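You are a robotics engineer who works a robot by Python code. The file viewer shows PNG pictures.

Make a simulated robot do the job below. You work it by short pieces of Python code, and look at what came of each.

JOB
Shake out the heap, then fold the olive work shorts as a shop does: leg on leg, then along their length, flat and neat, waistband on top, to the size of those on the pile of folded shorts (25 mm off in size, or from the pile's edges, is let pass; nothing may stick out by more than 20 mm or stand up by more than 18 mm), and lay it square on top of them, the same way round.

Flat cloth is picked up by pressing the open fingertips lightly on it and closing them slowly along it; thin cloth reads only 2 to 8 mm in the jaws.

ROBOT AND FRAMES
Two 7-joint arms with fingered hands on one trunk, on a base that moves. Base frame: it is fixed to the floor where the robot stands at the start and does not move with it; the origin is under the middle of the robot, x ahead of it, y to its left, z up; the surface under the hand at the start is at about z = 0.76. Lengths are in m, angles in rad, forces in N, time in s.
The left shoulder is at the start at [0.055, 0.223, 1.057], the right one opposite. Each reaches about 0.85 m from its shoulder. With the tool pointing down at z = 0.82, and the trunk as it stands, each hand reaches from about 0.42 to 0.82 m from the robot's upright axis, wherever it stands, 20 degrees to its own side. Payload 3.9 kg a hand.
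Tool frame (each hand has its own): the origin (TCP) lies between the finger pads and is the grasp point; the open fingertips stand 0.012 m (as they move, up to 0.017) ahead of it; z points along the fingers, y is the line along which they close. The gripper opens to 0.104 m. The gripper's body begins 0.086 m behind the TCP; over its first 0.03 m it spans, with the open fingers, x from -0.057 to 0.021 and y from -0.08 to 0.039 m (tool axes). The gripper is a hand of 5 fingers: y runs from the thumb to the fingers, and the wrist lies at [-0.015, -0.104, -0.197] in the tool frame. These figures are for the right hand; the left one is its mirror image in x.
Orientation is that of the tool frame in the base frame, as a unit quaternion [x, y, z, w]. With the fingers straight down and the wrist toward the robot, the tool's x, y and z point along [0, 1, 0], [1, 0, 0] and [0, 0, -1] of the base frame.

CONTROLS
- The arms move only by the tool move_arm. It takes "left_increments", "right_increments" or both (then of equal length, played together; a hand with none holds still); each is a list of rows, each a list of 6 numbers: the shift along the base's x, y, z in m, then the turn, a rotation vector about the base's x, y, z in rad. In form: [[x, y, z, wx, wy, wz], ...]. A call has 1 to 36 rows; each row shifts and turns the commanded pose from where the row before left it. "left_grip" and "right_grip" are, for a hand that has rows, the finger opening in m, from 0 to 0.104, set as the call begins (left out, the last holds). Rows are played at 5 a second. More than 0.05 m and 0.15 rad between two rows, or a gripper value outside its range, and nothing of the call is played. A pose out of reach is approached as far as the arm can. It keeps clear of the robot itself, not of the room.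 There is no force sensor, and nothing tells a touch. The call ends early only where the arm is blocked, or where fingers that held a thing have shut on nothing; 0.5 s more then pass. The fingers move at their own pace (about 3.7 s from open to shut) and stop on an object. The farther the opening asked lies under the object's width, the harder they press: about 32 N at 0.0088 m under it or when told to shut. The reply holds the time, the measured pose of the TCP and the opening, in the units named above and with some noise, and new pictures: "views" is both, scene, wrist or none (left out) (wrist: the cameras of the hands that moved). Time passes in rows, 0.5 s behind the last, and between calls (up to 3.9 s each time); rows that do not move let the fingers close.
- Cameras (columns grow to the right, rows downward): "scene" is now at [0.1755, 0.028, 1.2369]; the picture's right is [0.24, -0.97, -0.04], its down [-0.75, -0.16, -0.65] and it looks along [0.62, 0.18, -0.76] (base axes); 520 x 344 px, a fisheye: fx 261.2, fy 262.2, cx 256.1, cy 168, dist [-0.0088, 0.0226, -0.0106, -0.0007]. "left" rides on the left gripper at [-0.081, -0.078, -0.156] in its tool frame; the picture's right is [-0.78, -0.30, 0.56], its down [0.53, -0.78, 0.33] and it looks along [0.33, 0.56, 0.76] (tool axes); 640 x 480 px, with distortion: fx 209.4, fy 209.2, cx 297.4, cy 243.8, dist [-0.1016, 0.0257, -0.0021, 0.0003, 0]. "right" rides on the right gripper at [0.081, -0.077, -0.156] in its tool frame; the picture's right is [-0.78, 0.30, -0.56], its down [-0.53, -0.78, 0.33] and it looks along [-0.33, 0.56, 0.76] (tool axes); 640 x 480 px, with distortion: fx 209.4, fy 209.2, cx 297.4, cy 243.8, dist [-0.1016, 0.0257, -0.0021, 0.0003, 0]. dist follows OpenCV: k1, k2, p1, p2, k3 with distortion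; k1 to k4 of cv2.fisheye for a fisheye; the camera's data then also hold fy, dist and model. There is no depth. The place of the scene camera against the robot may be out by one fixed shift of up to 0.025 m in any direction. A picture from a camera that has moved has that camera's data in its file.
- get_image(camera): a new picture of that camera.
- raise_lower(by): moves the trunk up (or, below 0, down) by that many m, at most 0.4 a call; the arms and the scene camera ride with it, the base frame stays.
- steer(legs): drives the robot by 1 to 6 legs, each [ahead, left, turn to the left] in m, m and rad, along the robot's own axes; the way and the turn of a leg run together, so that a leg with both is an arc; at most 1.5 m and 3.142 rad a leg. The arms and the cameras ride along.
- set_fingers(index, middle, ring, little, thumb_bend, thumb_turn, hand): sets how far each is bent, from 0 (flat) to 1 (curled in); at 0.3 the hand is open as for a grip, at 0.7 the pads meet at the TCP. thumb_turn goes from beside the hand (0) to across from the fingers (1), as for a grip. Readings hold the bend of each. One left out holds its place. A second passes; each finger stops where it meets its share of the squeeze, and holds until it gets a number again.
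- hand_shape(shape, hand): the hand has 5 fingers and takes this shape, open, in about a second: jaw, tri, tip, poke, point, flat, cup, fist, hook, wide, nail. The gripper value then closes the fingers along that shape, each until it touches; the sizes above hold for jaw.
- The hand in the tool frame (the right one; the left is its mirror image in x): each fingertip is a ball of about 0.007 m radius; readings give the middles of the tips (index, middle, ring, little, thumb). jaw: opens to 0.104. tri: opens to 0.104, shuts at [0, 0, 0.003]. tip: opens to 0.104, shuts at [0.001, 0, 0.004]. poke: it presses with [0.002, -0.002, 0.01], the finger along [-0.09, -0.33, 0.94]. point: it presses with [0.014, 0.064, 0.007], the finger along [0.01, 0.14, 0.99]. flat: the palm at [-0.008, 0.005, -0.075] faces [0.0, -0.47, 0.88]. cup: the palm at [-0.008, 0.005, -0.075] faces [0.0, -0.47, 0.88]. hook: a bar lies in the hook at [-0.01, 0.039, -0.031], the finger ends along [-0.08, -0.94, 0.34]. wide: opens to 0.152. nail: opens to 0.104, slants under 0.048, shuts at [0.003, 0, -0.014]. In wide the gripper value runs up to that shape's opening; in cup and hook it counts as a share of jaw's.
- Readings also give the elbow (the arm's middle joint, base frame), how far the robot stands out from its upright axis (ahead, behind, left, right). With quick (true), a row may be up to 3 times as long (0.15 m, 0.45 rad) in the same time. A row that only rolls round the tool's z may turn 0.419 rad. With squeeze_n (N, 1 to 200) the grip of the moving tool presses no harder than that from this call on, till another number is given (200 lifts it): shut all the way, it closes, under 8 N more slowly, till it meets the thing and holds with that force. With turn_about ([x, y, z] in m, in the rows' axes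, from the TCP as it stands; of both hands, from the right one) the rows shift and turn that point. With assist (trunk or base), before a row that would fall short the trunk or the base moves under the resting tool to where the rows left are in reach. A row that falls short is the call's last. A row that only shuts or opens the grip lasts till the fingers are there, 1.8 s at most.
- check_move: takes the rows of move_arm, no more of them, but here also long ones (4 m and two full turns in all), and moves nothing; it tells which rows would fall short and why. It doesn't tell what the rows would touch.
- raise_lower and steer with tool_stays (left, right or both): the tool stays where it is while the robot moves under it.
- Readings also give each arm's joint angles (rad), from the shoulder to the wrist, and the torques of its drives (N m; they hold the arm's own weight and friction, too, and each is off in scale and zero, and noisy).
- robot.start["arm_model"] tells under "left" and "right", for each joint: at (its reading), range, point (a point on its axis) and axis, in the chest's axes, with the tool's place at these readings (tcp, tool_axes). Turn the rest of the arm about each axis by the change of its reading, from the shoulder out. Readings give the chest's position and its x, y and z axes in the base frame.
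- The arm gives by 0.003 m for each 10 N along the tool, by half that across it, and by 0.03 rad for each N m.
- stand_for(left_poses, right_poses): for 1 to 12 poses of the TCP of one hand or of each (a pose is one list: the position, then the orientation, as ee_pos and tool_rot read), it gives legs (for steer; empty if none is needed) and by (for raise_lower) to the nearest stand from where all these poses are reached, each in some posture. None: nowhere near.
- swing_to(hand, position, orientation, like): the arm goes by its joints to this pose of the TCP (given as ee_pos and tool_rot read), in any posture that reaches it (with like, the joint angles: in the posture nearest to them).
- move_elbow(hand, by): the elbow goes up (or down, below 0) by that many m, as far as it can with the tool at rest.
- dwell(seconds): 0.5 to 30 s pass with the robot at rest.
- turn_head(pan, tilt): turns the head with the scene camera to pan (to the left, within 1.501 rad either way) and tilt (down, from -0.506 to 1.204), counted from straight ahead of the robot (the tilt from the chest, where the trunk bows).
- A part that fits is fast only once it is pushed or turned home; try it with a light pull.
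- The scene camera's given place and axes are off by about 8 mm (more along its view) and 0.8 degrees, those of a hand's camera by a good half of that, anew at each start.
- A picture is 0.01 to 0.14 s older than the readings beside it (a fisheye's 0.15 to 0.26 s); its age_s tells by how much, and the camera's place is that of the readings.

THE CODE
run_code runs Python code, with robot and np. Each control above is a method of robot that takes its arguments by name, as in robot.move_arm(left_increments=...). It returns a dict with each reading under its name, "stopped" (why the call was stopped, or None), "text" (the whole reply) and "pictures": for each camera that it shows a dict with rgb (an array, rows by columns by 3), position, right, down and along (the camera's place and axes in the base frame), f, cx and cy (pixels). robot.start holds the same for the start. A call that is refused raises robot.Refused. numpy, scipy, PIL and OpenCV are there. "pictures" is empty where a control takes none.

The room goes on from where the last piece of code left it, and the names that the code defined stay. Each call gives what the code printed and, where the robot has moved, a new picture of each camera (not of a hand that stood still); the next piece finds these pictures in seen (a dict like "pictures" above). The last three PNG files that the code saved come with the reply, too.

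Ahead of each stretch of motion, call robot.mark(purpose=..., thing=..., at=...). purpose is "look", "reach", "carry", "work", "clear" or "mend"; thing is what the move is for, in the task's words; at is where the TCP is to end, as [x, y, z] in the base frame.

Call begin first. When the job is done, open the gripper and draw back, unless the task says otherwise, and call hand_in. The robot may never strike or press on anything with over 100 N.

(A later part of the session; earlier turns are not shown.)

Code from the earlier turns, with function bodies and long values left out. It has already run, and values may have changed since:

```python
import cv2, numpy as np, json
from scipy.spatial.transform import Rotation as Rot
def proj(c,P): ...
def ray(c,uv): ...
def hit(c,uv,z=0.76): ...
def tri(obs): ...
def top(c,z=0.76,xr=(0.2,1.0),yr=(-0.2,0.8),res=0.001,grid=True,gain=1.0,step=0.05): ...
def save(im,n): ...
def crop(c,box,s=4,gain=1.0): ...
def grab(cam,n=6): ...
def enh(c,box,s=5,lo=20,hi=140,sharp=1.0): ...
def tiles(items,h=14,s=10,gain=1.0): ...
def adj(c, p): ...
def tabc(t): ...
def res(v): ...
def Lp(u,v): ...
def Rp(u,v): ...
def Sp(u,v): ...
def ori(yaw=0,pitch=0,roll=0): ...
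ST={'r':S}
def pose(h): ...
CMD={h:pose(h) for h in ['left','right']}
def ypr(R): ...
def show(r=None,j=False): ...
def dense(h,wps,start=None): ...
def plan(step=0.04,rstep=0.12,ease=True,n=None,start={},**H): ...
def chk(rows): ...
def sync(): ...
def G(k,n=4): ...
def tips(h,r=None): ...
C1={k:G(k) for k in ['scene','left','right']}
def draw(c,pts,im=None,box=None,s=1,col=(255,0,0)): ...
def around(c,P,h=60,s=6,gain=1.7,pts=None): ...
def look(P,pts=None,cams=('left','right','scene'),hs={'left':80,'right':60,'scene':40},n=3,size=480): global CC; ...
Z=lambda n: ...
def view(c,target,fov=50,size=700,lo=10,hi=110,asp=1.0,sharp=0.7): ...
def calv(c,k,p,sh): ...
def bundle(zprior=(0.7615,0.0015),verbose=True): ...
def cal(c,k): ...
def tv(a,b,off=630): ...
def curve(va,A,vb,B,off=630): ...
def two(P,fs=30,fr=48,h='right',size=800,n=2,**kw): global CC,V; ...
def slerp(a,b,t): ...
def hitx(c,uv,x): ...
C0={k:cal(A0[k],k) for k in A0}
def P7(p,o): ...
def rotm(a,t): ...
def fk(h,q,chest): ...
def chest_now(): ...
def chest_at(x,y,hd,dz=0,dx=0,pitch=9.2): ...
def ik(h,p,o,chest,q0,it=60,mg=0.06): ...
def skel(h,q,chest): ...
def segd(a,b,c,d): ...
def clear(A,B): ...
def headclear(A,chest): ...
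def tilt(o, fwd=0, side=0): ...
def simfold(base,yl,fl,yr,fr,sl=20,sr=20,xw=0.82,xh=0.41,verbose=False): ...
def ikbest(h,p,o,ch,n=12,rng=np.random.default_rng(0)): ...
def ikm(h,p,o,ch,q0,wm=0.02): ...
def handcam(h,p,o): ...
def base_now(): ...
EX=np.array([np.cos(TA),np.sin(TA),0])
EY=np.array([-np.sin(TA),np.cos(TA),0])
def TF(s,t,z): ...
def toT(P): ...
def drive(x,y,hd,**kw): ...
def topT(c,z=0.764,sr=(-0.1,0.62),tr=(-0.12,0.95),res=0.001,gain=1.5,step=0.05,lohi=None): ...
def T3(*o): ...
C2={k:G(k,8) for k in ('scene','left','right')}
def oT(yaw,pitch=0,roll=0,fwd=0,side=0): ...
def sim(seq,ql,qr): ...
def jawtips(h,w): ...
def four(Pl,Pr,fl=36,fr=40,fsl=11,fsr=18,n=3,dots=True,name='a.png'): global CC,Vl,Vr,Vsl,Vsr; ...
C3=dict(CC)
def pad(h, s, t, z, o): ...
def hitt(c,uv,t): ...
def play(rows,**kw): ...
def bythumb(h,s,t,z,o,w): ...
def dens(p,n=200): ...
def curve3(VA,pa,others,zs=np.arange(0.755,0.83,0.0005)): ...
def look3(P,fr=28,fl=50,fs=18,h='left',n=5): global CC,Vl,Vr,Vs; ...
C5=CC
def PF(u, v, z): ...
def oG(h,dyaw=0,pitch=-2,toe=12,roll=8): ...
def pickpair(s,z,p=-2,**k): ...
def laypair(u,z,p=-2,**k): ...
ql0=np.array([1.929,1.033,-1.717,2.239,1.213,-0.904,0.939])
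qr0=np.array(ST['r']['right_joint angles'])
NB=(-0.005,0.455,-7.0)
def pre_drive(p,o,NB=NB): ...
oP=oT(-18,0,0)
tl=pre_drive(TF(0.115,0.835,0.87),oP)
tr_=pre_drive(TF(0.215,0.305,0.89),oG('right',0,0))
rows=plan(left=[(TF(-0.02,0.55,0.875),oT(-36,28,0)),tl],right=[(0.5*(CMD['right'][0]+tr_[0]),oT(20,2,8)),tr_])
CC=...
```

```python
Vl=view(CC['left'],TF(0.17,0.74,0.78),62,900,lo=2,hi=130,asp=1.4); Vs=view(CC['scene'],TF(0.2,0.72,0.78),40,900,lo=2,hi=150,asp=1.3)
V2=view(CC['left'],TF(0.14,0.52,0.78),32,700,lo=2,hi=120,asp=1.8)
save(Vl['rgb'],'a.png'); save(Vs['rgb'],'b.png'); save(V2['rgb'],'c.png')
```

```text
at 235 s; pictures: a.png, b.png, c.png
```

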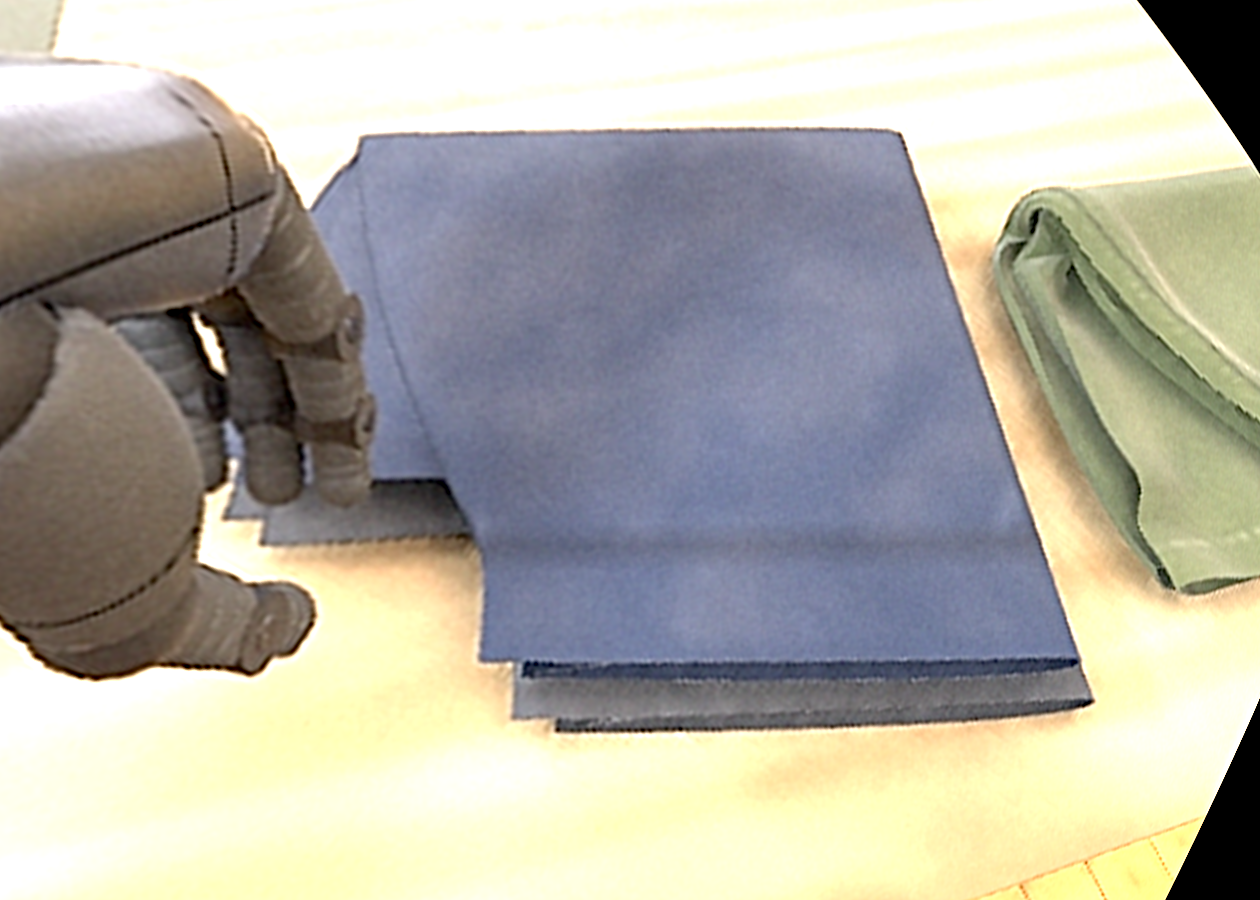

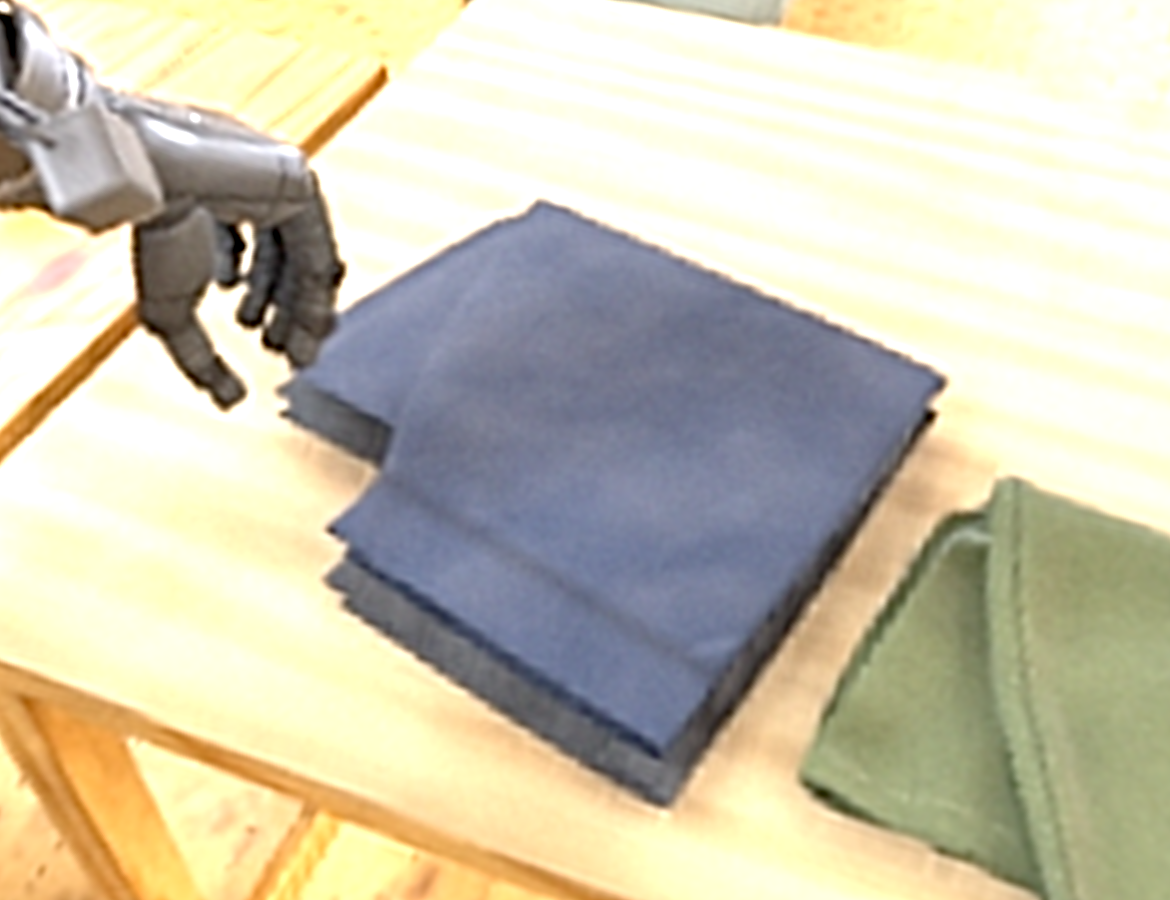

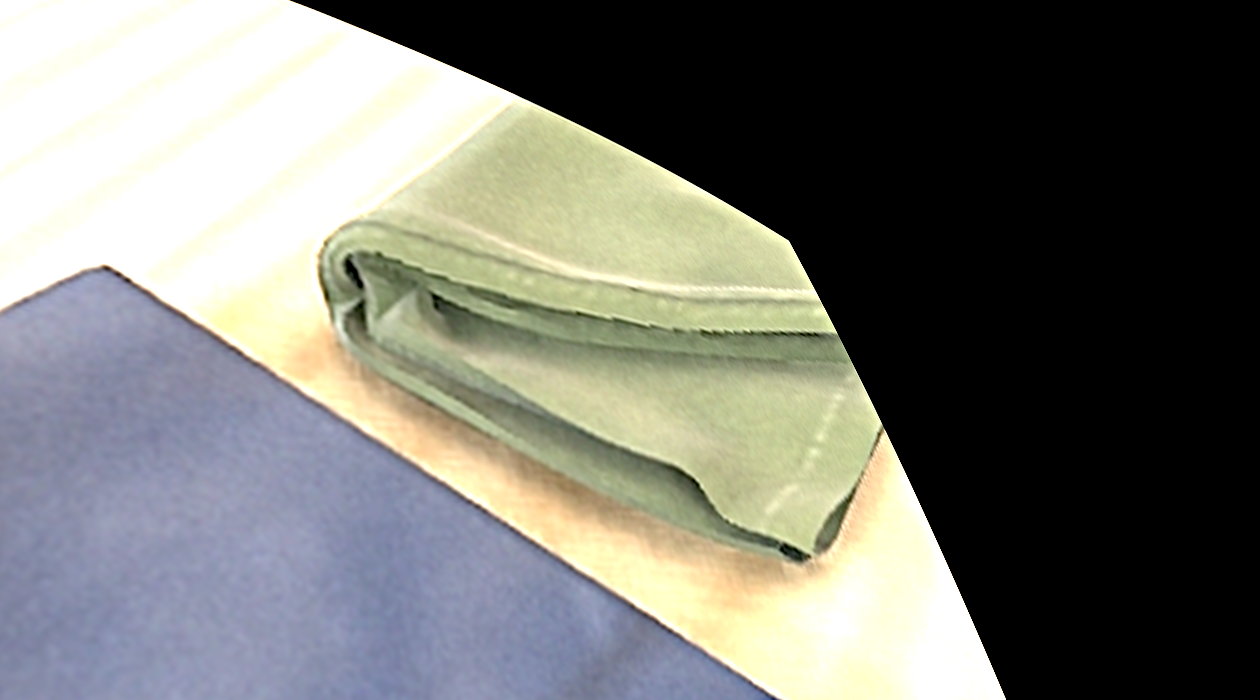

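```python
for nm,a,b in [('navy WL top',(480,660),(329,528)),('navy WL low',(522,676),(344,561)),('grey WL top',(511,718),(324,580)),('grey WL low',(555,731),(340,603)),('navy WR',(1081,662),(660,755)),('grey WR',(1094,702),(668,806)),('navy FL',(361,137),(539,201)),('navy FR',(901,132),(946,381)),('grey hem top',(224,518),(277,389)),('grey hem low',(260,545),(280,414)),('navy notch',(443,480),(392,427))]:
    print(nm,T3((Vl,a),(Vs,b)))
print('olive hem',T3((Vl,(1178,590)),(Vs,(802,780))))
print('olive loop top',T3((Vl,(1045,190)),(Vs,(1008,478))))
print(hitt(V2,[(320,260),(370,222),(345,345),(450,245),(600,290),(355,270)],0.525).round(3))
```

```text
navy WL top (array([0.1043, 0.8084, 0.7854]), array([0.0003, 0.0003]))
navy WL low (array([0.0983, 0.7978, 0.7741]), array([0.0007, 0.0007]))
grey WL top (array([0.0881, 0.804 , 0.7685]), array([0.0001, 0.0001]))
grey WL low (array([0.0803, 0.7913, 0.7671]), array([0.0003, 0.0003]))
navy WR (array([0.05  , 0.6272, 0.7879]), array([0.0007, 0.0007]))
grey WR (array([0.0394, 0.6195, 0.7709]), array([0.0005, 0.0005]))
navy FL (array([0.3716, 0.819 , 0.793 ]), array([0.0006, 0.0006]))
navy FR (array([0.3015, 0.5639, 0.794 ]), array([0.0004, 0.0004]))
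grey hem top (array([0.1919, 0.8949, 0.7668]), array([0.0007, 0.0007]))
grey hem low (array([0.1746, 0.8812, 0.7691]), array([0.0001, 0.0001]))
navy notch (array([0.1693, 0.8095, 0.7912]), array([0.0002, 0.0002]))
olive hem (array([0.0645, 0.5737, 0.7787]), array([0.0005, 0.0005]))
olive loop top (array([0.2401, 0.525 , 0.7984]), array([0.0002, 0.0002]))
[[0.25  0.525 0.785]
 [0.227 0.525 0.807]
 [0.246 0.525 0.75 ]
 [0.198 0.525 0.806]
 [0.147 0.525 0.804]
 [0.236 0.525 0.785]]
at 235 s; pictures: none, as the robot has not moved
```

```python
NAVY=np.array([TF(0.1043,0.8084,0.7854),TF(0.05,0.6272,0.7879),TF(0.3015,0.5639,0.792),TF(0.3716,0.819,0.792)])
GREY=np.array([TF(0.0881,0.804,0.7685),TF(0.0803,0.7913,0.7655),TF(0.0394,0.6195,0.7709),TF(0.1919,0.8949,0.7668)])
out=[]
for c,fv in ((C0['scene'],22),(C2['scene'],26),(C1['left'],24),(C0['left'],28),(C3['scene'],36),(C5['scene'],30)):
    Vx=view(c,TF(0.19,0.71,0.78),fv,480,lo=2,hi=170,asp=1.3); im=Vx['rgb'].copy()
    for Pp,col in ((NAVY,(255,0,0)),(GREY,(0,255,0))):
        for u in proj(Vx,Pp): cv2.circle(im,(int(u[0]),int(u[1])),3,col,-1)
    out.append(im)
save(np.vstack([np.hstack(out[0:2]),np.hstack(out[2:4]),np.hstack(out[4:6])]),'a.png')
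```

```text
at 235 s; pictures: a.png
```

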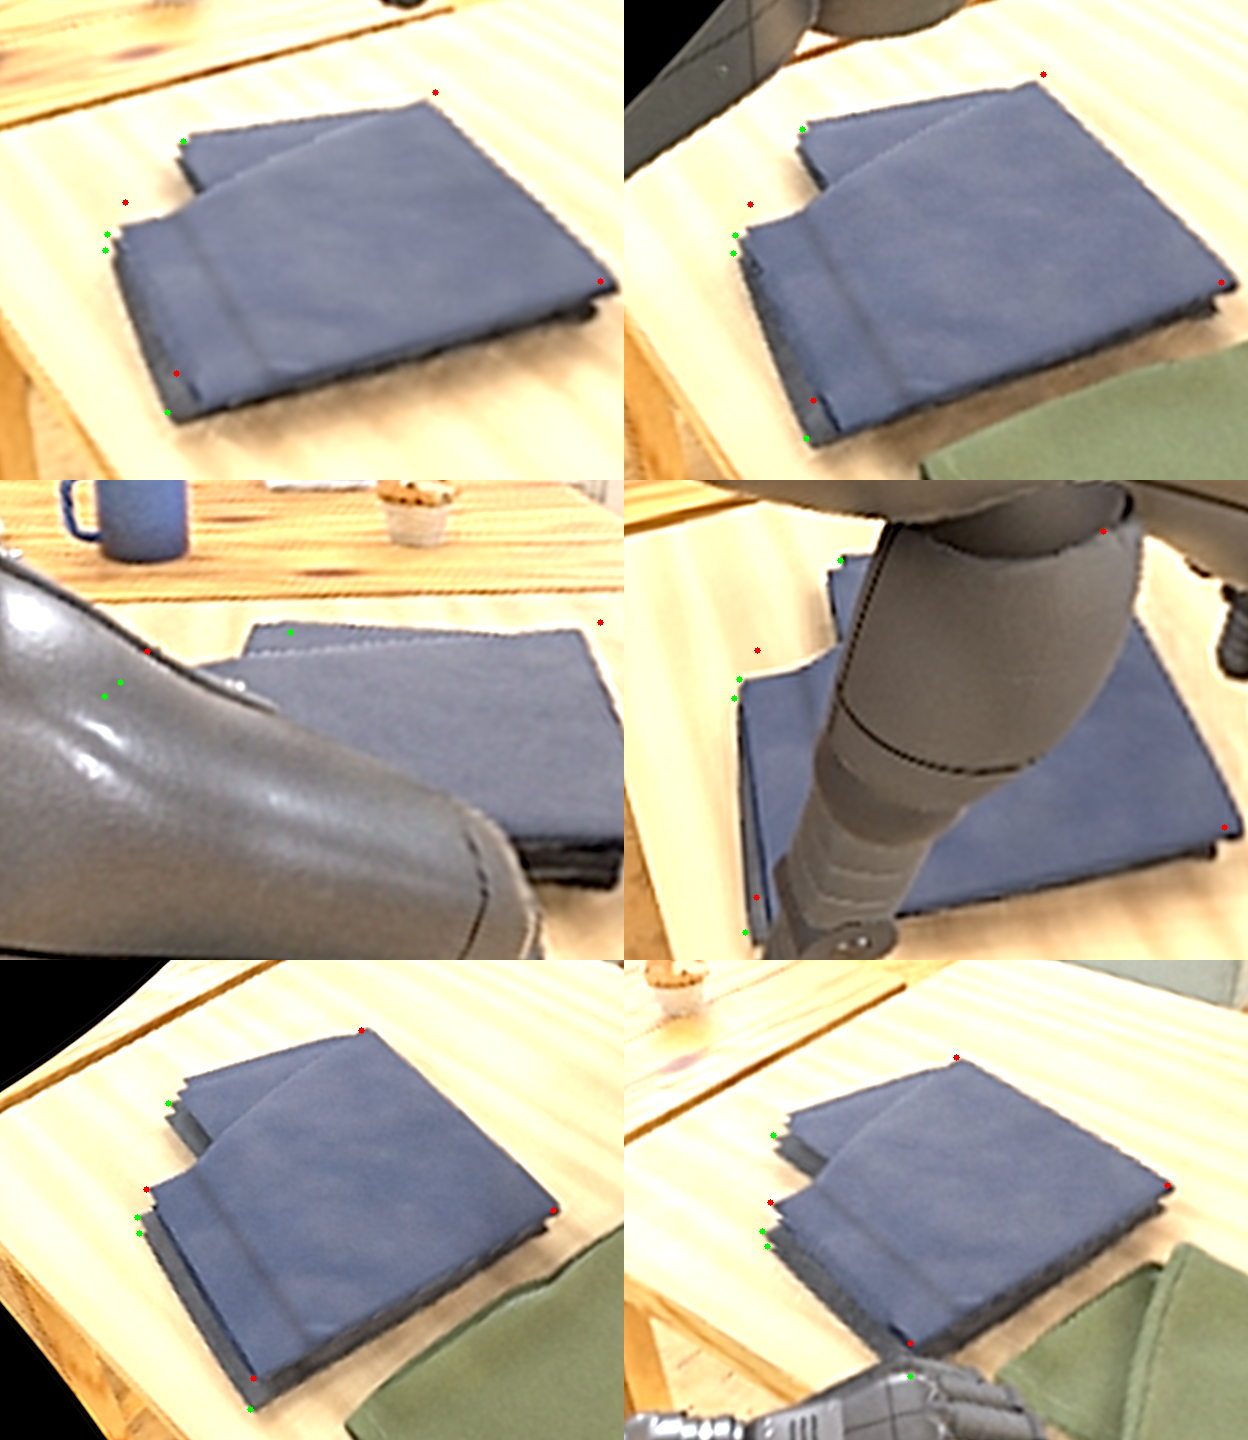

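```python
Vv=[view(c,TF(0.19,0.71,0.78),fv,480,lo=2,hi=170,asp=1.3) for c,fv in ((C0['scene'],22),(C2['scene'],26),(C3['scene'],36),(C5['scene'],30))]
pts=[[(121,227),(199,403),(618,290),(426,100),(190,135)],
     [(747-624,229),(838-624,431),(1238-624,286),(1036-624,82),(808-624,124)],
     [(153,1190-960),(258,1381-960),(560,1210-960),(369,1029-960),(183,1081-960)],
     [(775-624,1206-960),(914-624,1351-960),(1173-624,1187-960),(961-624,1060-960),(787-624,1117-960)]]
gp=[[(176,424),(113,243)],[(812-624,447),(738-624,243)],[(257,1412-960),(143,1217-960)],[(912-624,1380-960),(766-624,1235-960)]]
for Vx,p,g in zip(Vv,pts,gp):
    print(np.array([toT(x)[:2] for x in hit(Vx,p,0.788)]).round(3).tolist(),'grey',np.array([toT(x)[:2] for x in hit(Vx,g,0.772)]).round(3).tolist())
print('now',np.array([toT(x)[:2] for x in hit(Vs,[(329,528),(660,755),(946,381),(539,201)],0.788)]).round(3).tolist(),np.array([toT(x)[:2] for x in hit(Vs,[(668,806),(324,580)],0.772)]).round(3).tolist())
```

```text
[[0.088, 0.779], [0.049, 0.599], [0.309, 0.555], [0.363, 0.818], [0.183, 0.865]] grey [[0.038, 0.607], [0.084, 0.787]]
[[0.089, 0.783], [0.05, 0.601], [0.311, 0.558], [0.364, 0.819], [0.184, 0.87]] grey [[0.039, 0.611], [0.085, 0.792]]
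[[0.106, 0.802], [0.051, 0.623], [0.309, 0.562], [0.382, 0.819], [0.207, 0.888]] grey [[0.041, 0.615], [0.09, 0.798]]
[[0.101, 0.8], [0.046, 0.621], [0.308, 0.562], [0.376, 0.817], [0.2, 0.882]] grey [[0.037, 0.616], [0.085, 0.796]]
now [[0.103, 0.807], [0.049, 0.627], [0.308, 0.564], [0.377, 0.822]] [[0.038, 0.62], [0.086, 0.802]]
at 235 s; pictures: none, as the robot has not moved
```

```python
oP=oT(-18,-2,0)
ix=np.array([-0.0055,0.0168,0.0043])
def byidx(s,t,z): return TF(s,t,z+0.002)-oP.apply(ix)-np.array([0.0019,-0.0009,0])
robot.mark(purpose='mend',thing='navy top piece of the pile: push it square again',at=list(map(float,byidx(0.112,0.799,0.784))))
rows=plan(step=0.022,left=[(byidx(0.13,0.832,0.805),oP),(byidx(0.127,0.826,0.786),oP),(byidx(0.123,0.816,0.784),oP)])
play(rows); show(); print(np.array([toT(p) for p in tips('left')]).round(4))
CC={k:G(k,4) for k in ('scene','left')}
Vl=view(CC['left'],TF(0.12,0.78,0.78),45,700,lo=2,hi=130,asp=1.4); save(Vl['rgb'],'b.png')
Vs=view(CC['scene'],TF(0.2,0.72,0.78),40,900,lo=2,hi=150,asp=1.3); save(draw(Vs,NAVY),'a.png')
```

```text
t 237.1 stopped None base [-0.0063, 0.4502, -0.122] chest [0.0129, 0.4512, 1.0655]
left [0.4859, 0.6985, 0.7941] [-20.9  -1.6   0.1] w 0.0179 err [2.7 0.7 3.2]
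right [0.5632, 0.1695, 0.8875] [ 8.7 -0.6  7.8] w 0.0589 err [ 0.5 -1.2 -2.4]
[[0.12   0.8193 0.7912]
 [0.1292 0.8332 0.7894]
 [0.1348 0.8493 0.7936]
 [0.1419 0.8623 0.8058]
 [0.0923 0.833  0.7922]]
at 237 s; pictures: scene, left, b.png, a.png
```

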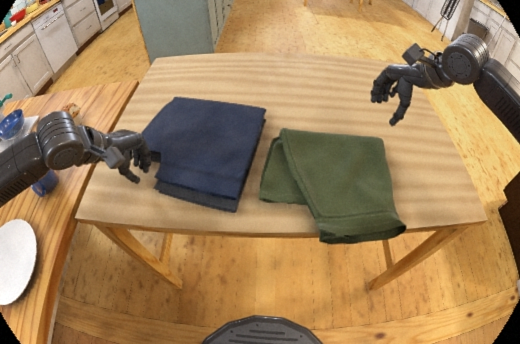

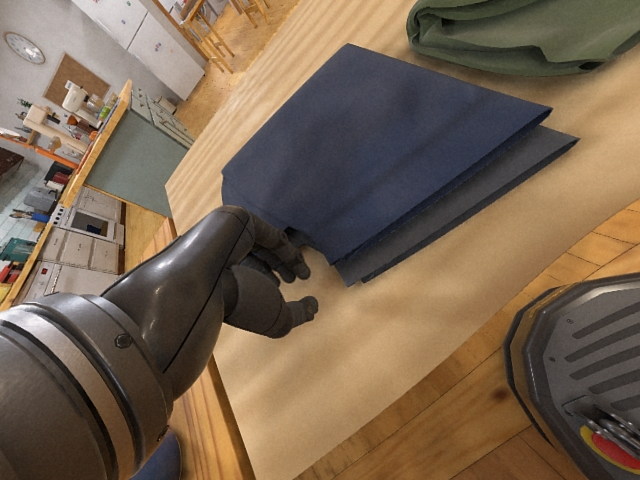

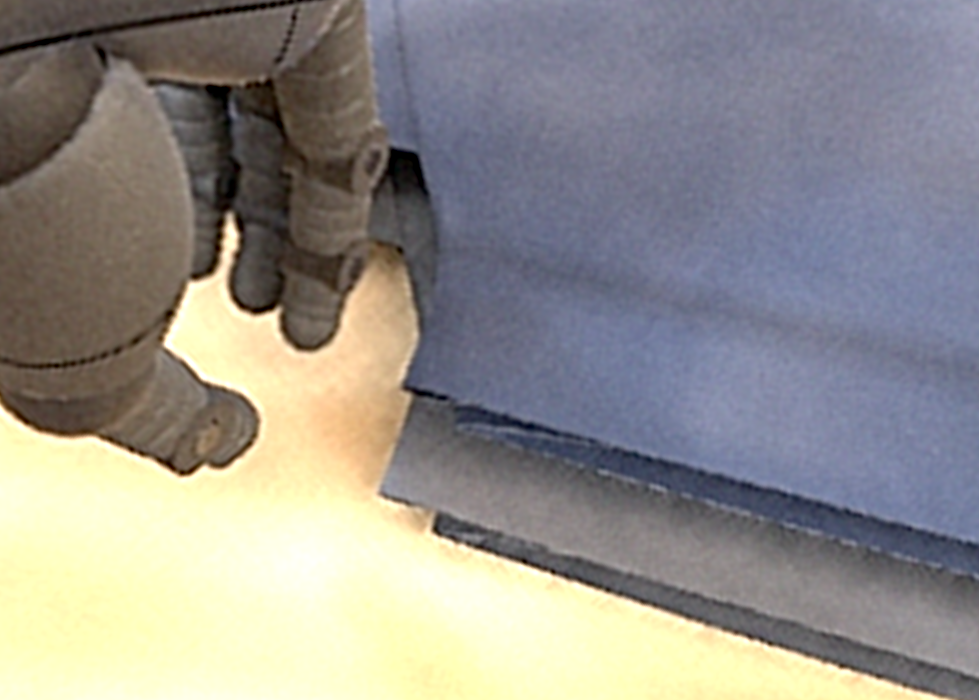

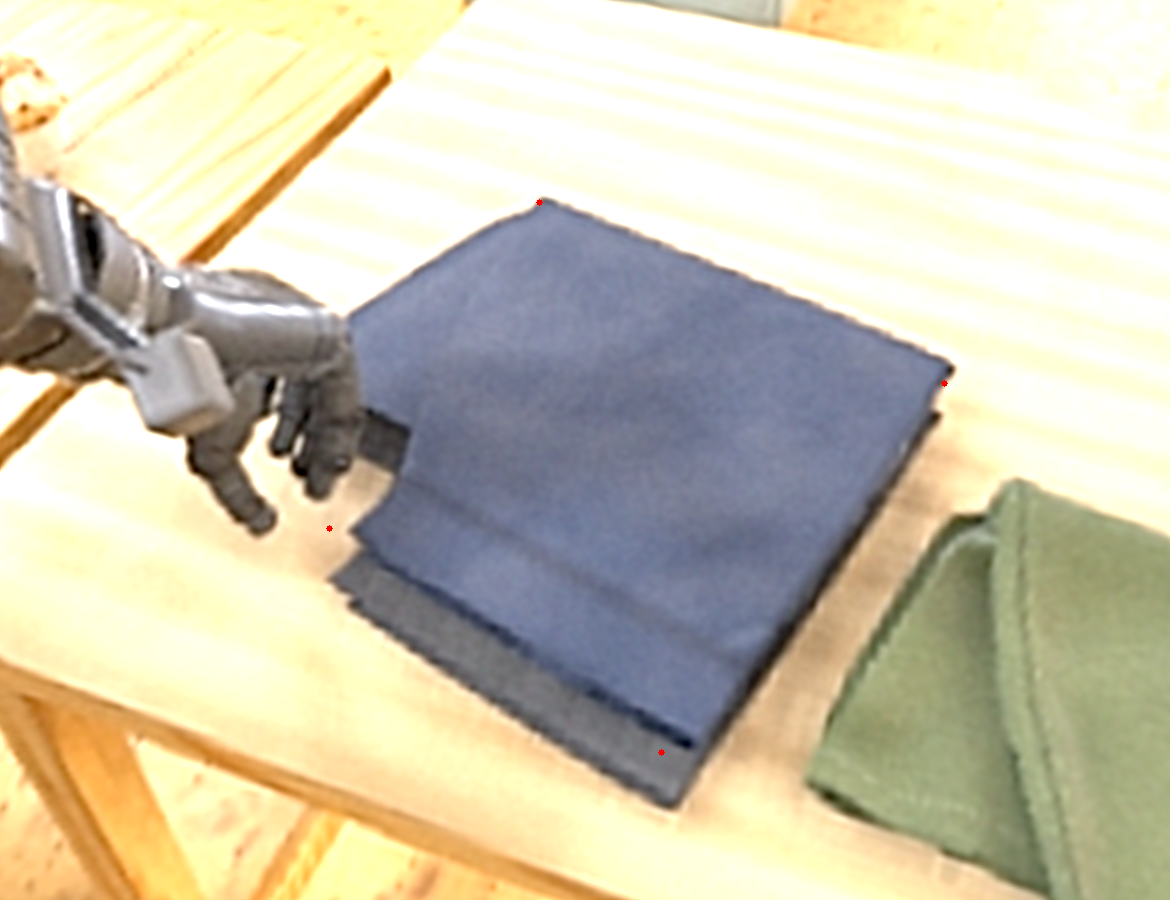

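```python
cur=np.array([toT(x)[:2] for x in hit(Vs,[(352,531),(695,747),(955,371),(545,199)],0.788)]); gr=np.array([toT(x)[:2] for x in hit(Vs,[(676,808),(330,580)],0.772)])
print(cur.round(3).tolist(),gr.round(3).tolist())
oQ=oT(-13,-12,-6)
mid=jawtips('left',0.08)[1]
def bymid(s,t,z): return TF(s,t,z+0.002)-oQ.apply(mid)-np.array([0.0019,-0.0009,0])
print(np.array([toT(bymid(0.378,0.735,0.79)+oQ.apply(q)) for q in jawtips('left',0.08)]).round(3))
p0=CMD['left'][0]
rows=plan(step=0.035,left=[(p0+np.array([0,0.002,0.035]),oP),(bymid(0.27,0.77,0.86),oT(-15,-7,-3)),(bymid(0.372,0.737,0.835),oQ),(bymid(0.378,0.735,0.79),oQ)])
print(len(rows['left'])); c=chk(rows)
```

```text
[[0.105, 0.796], [0.057, 0.616], [0.318, 0.561], [0.382, 0.819]] [[0.038, 0.616], [0.086, 0.8]]
[[0.373 0.719 0.794]
 [0.376 0.736 0.792]
 [0.38  0.752 0.795]
 [0.39  0.766 0.804]
 [0.284 0.746 0.814]]
12
every row is in reach
left fingertips at the last pose, as now bent (base frame): [[0.711, 0.583, 0.801], [0.72, 0.597, 0.798], [0.725, 0.614, 0.8], [0.734, 0.628, 0.809], [0.684, 0.596, 0.807]]
at 237 s; pictures: scene
```

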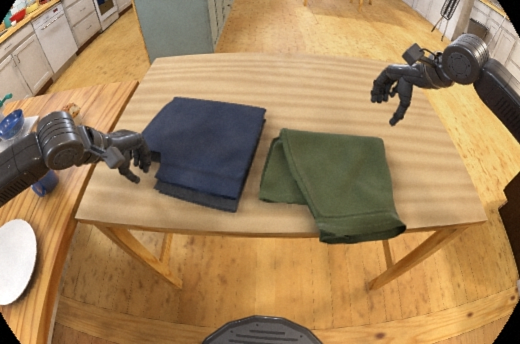

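```python
robot.mark(purpose='mend',thing='navy top piece of the pile: draw it square again',at=list(map(float,bymid(0.349,0.737,0.79))))
oQ=oT(-11,-12,-6)
rows=plan(step=0.02,left=[(p0+np.array([0,0.002,0.03]),oP)]); play(rows)
rows=plan(n=12,left=[(bymid(0.25,0.78,0.86),oT(-15,-7,-3)),(bymid(0.373,0.742,0.84),oQ),(bymid(0.38,0.74,0.79),oQ)])
play(rows,left_grip=0.08); show(); print(np.array([toT(p) for p in tips('left')]).round(4))
CC={k:G(k,4) for k in ('scene','left','right')}
Vl=view(CC['left'],TF(0.34,0.70,0.79),60,700,lo=2,hi=130,asp=1.4); save(Vl['rgb'],'b.png')
Vs=view(CC['scene'],TF(0.2,0.72,0.78),40,900,lo=2,hi=150,asp=1.3); save(draw(Vs,NAVY),'a.png')
Vr=view(CC['right'],TF(0.34,0.70,0.79),25,600,lo=2,hi=130,asp=1.4); save(Vr['rgb'],'c.png')
```

```text
t 241.2 stopped None base [-0.0062, 0.4501, -0.122] chest [0.0152, 0.4498, 1.0654]
left [0.7048, 0.5945, 0.8072] [-14.1 -12.2  -6. ] w 0.0826 err [ 2.  -2.3 -0.1]
right [0.5633, 0.1683, 0.8878] [ 8.7 -0.5  7.9] w 0.0589 err [ 0.6 -2.4 -2.1]
[[0.3772 0.7221 0.7937]
 [0.3808 0.7387 0.7922]
 [0.3846 0.7546 0.795 ]
 [0.3876 0.771  0.8062]
 [0.2865 0.7453 0.8147]]
at 241 s; pictures: scene, left, b.png, a.png, c.png
```

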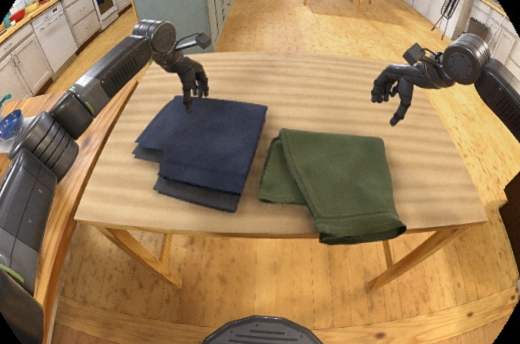

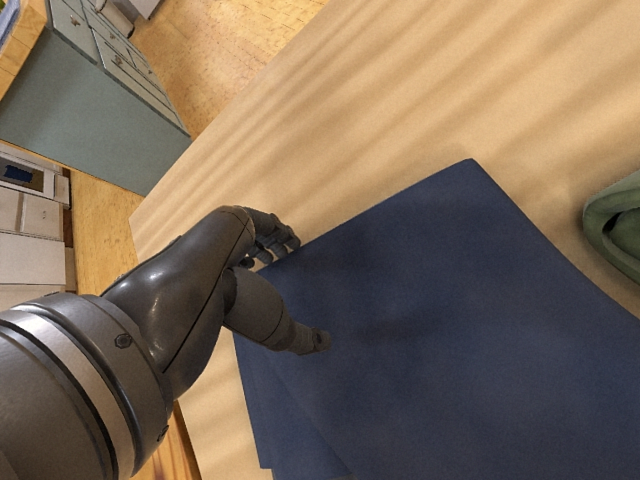

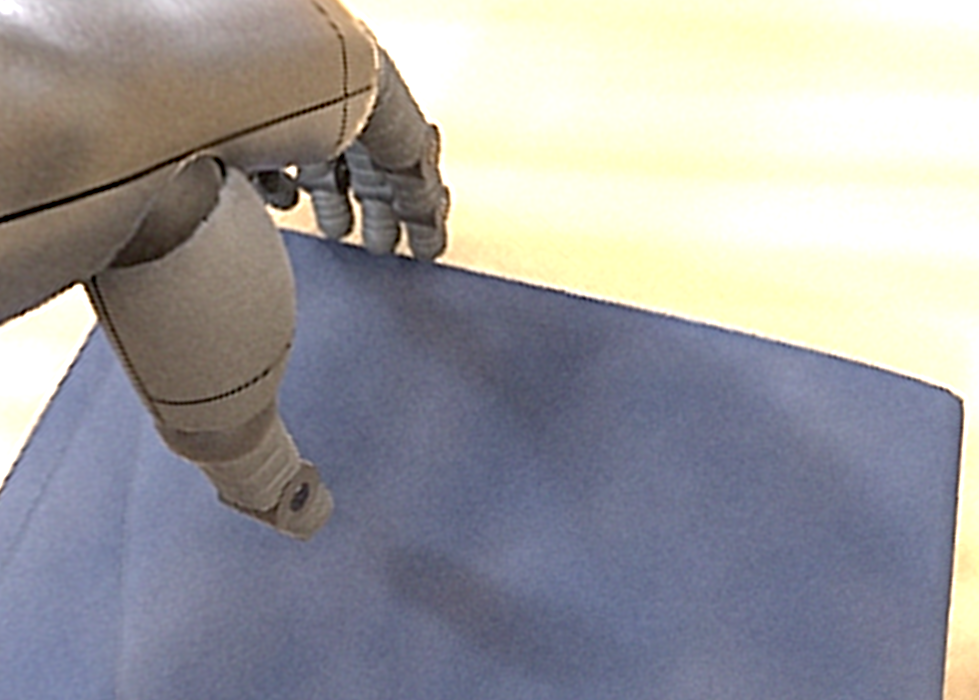

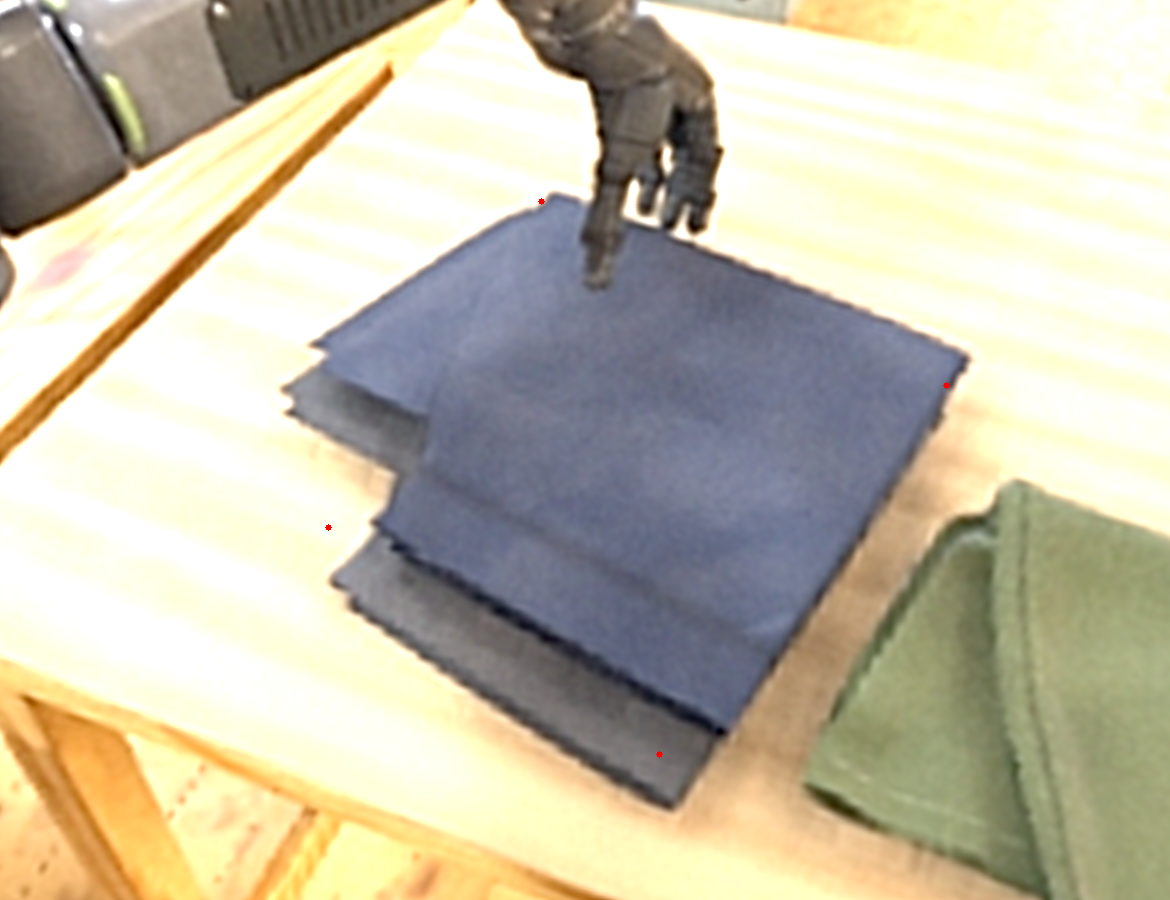

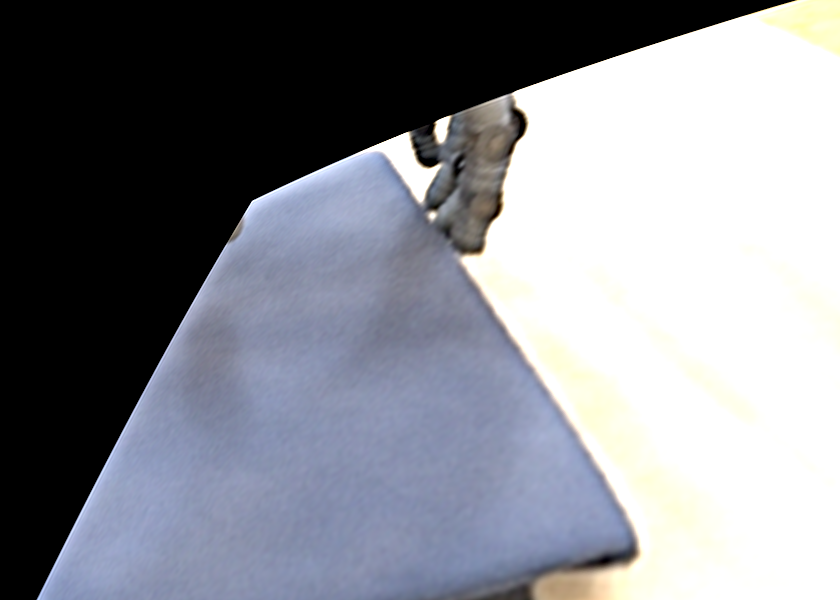

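```python
cur=np.array([toT(x)[:2] for x in hit(Vs,[(372,521),(726,733),(970,358),(552,193),(310,346)],0.788)]); gr=np.array([toT(x)[:2] for x in hit(Vs,[(675,809),(329,581)],0.772)])
orig=np.array([[0.089,0.783],[0.05,0.601],[0.311,0.558],[0.364,0.819],[0.184,0.87]])+ (gr.mean(0)-np.array([[0.039,0.611],[0.085,0.792]]).mean(0))
print(cur.round(3).tolist(),gr.round(3).tolist()); print('orig',orig.round(3).tolist()); print('need',(orig-cur).round(3).tolist())
def rigid(A,B):
    a,b=A.mean(0),B.mean(0); H=(A-a).T@(B-b); th=np.arctan2(H[0,1]-H[1,0],H[0,0]+H[1,1]); return np.degrees(th).round(2),(b-a).round(4)
print(rigid(cur,orig))
print('FR',T3((Vs,(970,358)),(Vl,(962,398)),(Vr,(637,548))))
print('FL',T3((Vs,(552,193)),(Vr,(380,152))))
print(np.array([toT(x) for x in hit(Vl,[(290,230),(430,260),(700,322),(950,392)],0.792)]).round(3))
```

```text
[[0.113, 0.79], [0.069, 0.606], [0.331, 0.556], [0.388, 0.819], [0.209, 0.881]] [[0.039, 0.616], [0.086, 0.799]]
orig [[0.089, 0.789], [0.05, 0.607], [0.311, 0.564], [0.364, 0.825], [0.184, 0.876]]
need [[-0.024, -0.001], [-0.019, 0.001], [-0.02, 0.008], [-0.023, 0.006], [-0.025, -0.005]]
(np.float64(1.22), array([-0.0222,  0.0018]))
FR (array([0.329 , 0.556 , 0.7901]), array([0.0004, 0.0015, 0.0012]))
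FL (array([0.3873, 0.8185, 0.7883]), array([0.0001, 0.0001]))
[[0.381 0.773 0.792]
 [0.371 0.722 0.792]
 [0.351 0.633 0.792]
 [0.332 0.559 0.792]]
at 241 s; pictures: none, as the robot has not moved
```

```python
p0=CMD['left'][0]
rows=plan(step=0.007,left=[(p0+np.array([0,0,-0.008])-0.001*EX,oQ),(p0+np.array([0,0,-0.0085])-0.012*EX+0.001*EY,oQ),(p0+np.array([0,0,-0.0085])-0.024*EX+0.002*EY,oQ)])
print(len(rows['left'])); play(rows); show(); print(np.array([toT(p) for p in tips('left')]).round(4))
CC={k:G(k,4) for k in ('scene','left','right')}
Vs=view(CC['scene'],TF(0.2,0.72,0.78),40,900,lo=2,hi=150,asp=1.3); save(draw(Vs,[TF(a,b,0.788) for a,b in orig]),'a.png')
```

```text
7
t 243.1 stopped None base [-0.0062, 0.45, -0.122] chest [0.0153, 0.4497, 1.0653]
left [0.6834, 0.5974, 0.801] [-14.1 -11.3  -5.9] w 0.0826 err [ 4.4 -2.8  2.2]
right [0.5636, 0.168, 0.8874] [ 8.6 -0.5  7.9] w 0.0589 err [ 0.9 -2.7 -2.5]
[[0.3558 0.7237 0.7883]
 [0.36   0.7402 0.7861]
 [0.3628 0.7573 0.7889]
 [0.3661 0.7727 0.8007]
 [0.2649 0.7469 0.8077]]
at 244 s; pictures: scene, left, a.png
```

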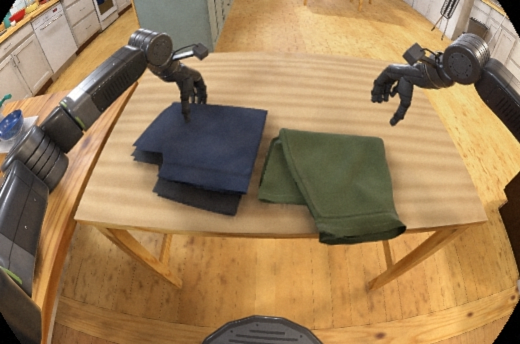

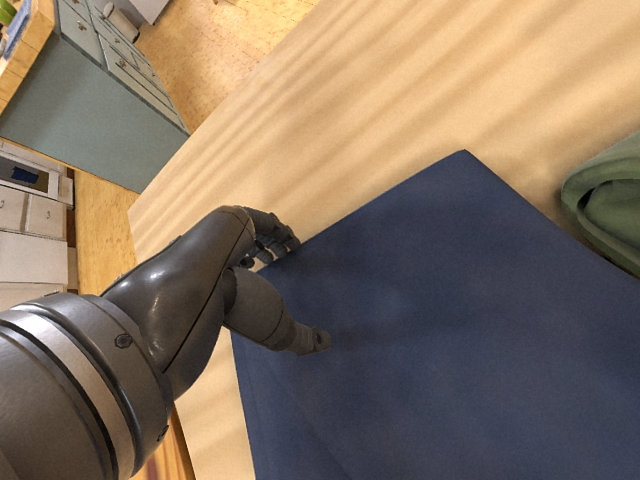

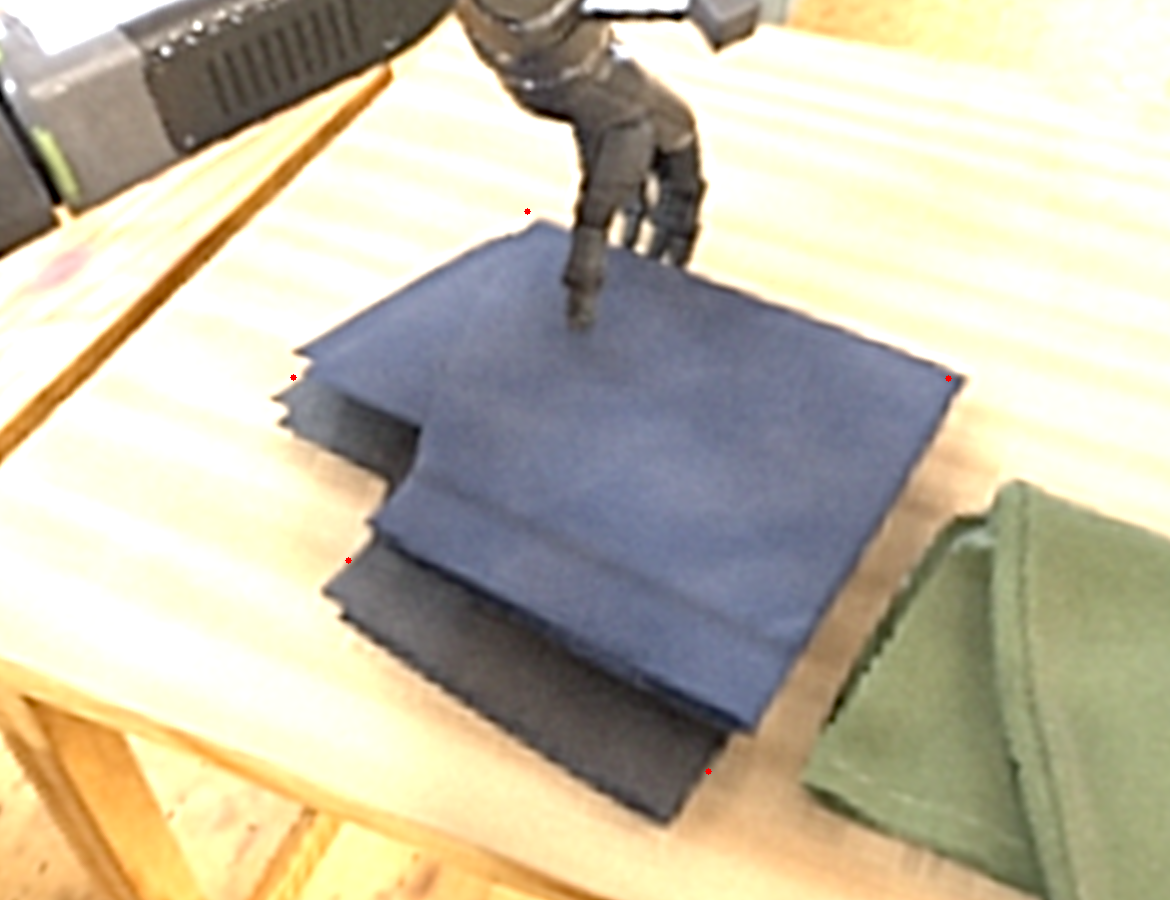

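```python
Vl=view(CC['left'],TF(0.24,0.64,0.79),85,900,lo=2,hi=130,asp=1.3); save(Vl['rgb'],'b.png')
Vr=view(CC['right'],TF(0.26,0.62,0.79),40,700,lo=2,hi=130,asp=1.8); save(Vr['rgb'],'c.png')
show(j=True)
```

```text
t 243.1 stopped None base [-0.0062, 0.45, -0.122] chest [0.0153, 0.4497, 1.0653]
left [0.6834, 0.5974, 0.801] [-14.1 -11.3  -5.9] w 0.0826 err [ 4.4 -2.8  2.2]
   q [1.414, 0.595, -1.124, 1.152, 1.147, -1.248, 0.401] tq [11.22, 2.95, 4.62, 1.04, 0.35, -1.1, -0.18] elb [0.368, 0.802, 0.982] bend [0.4, 0.38, 0.4, 0.42, 0.37, 0.99]
right [0.5636, 0.168, 0.8874] [ 8.6 -0.5  7.9] w 0.0589 err [ 0.9 -2.7 -2.5]
   q [1.593, 0.899, -1.309, 1.656, 1.309, -1.11, 0.545] tq [17.59, 1.0, 8.7, -0.3, -0.19, 0.81, -0.06] elb [0.211, -0.045, 1.036] bend [0.47, 0.47, 0.47, 0.47, 0.48, 1.0]
at 244 s; pictures: b.png, c.png
```

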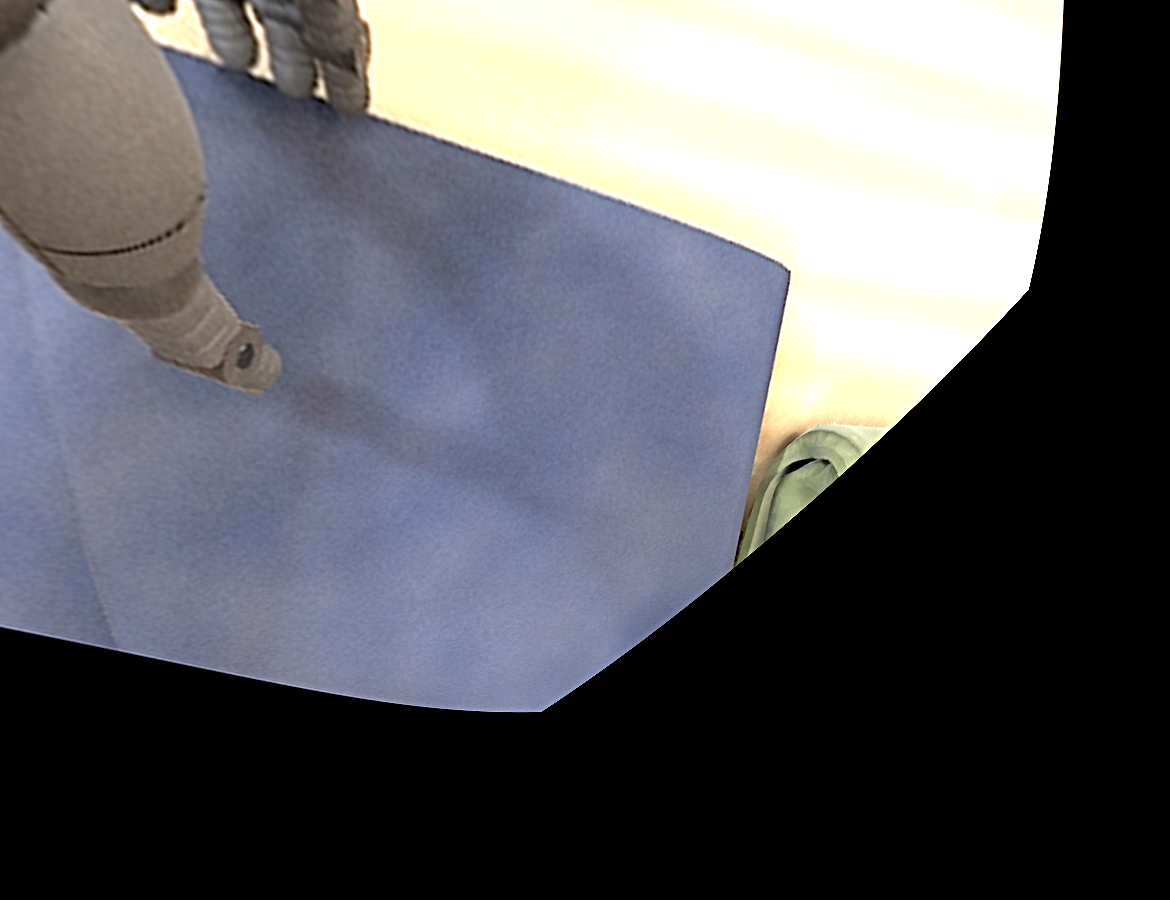

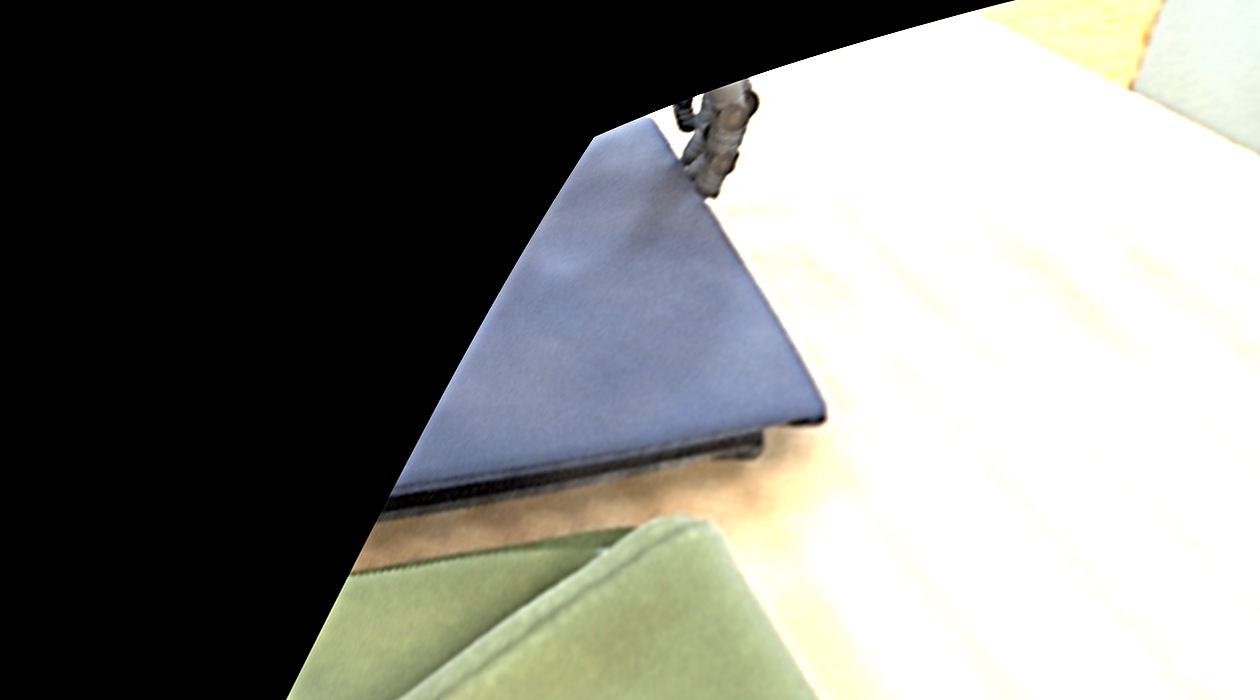

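```python
print('FR',T3((Vs,(965,378)),(Vl,(790,271)),(Vr,(826,412))))
p0=CMD['left'][0]
rows=plan(step=0.005,left=[(p0+np.array([0,0,0.008])+0.004*EX,oQ),(p0+np.array([0,0,0.016])+0.012*EX,oQ)])
print(len(rows['left'])); play(rows); show(j=True); print(np.array([toT(p) for p in tips('left')]).round(4))
CC={k:G(k,4) for k in ('scene','left','right')}
Vs=view(CC['scene'],TF(0.2,0.72,0.78),40,900,lo=2,hi=150,asp=1.3); save(draw(Vs,[TF(a,b,0.788) for a,b in orig]),'a.png')
Vr=view(CC['right'],TF(0.26,0.62,0.79),40,700,lo=2,hi=130,asp=1.8); save(Vr['rgb'],'c.png')
```

```text
FR (array([0.3165, 0.5562, 0.7875]), array([0.0007, 0.001 , 0.0007]))
6
t 245.1 stopped None base [-0.0062, 0.4501, -0.122] chest [0.0155, 0.4498, 1.0653]
left [0.6924, 0.5971, 0.8134] [-14.1 -12.4  -6. ] w 0.0832 err [ 1.5 -2.4 -1.4]
   q [1.45, 0.557, -1.115, 1.073, 1.164, -1.281, 0.36] tq [16.66, 1.67, 7.91, 1.44, -0.09, 0.66, -0.12] elb [0.375, 0.79, 0.99] bend [0.39, 0.39, 0.39, 0.41, 0.37, 0.99]
right [0.5636, 0.1683, 0.8877] [ 8.7 -0.5  7.9] w 0.0589 err [ 0.9 -2.4 -2.2]
   q [1.593, 0.899, -1.309, 1.658, 1.309, -1.112, 0.545] tq [17.14, 1.57, 8.76, -0.2, -0.18, 0.82, -0.06] elb [0.211, -0.045, 1.036] bend [0.47, 0.47, 0.47, 0.47, 0.48, 1.0]
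[[0.3646 0.724  0.7998]
 [0.3676 0.7406 0.7979]
 [0.3721 0.7576 0.7999]
 [0.3758 0.7722 0.8133]
 [0.274  0.7471 0.821 ]]
at 245 s; pictures: scene, left, a.png, c.png
```

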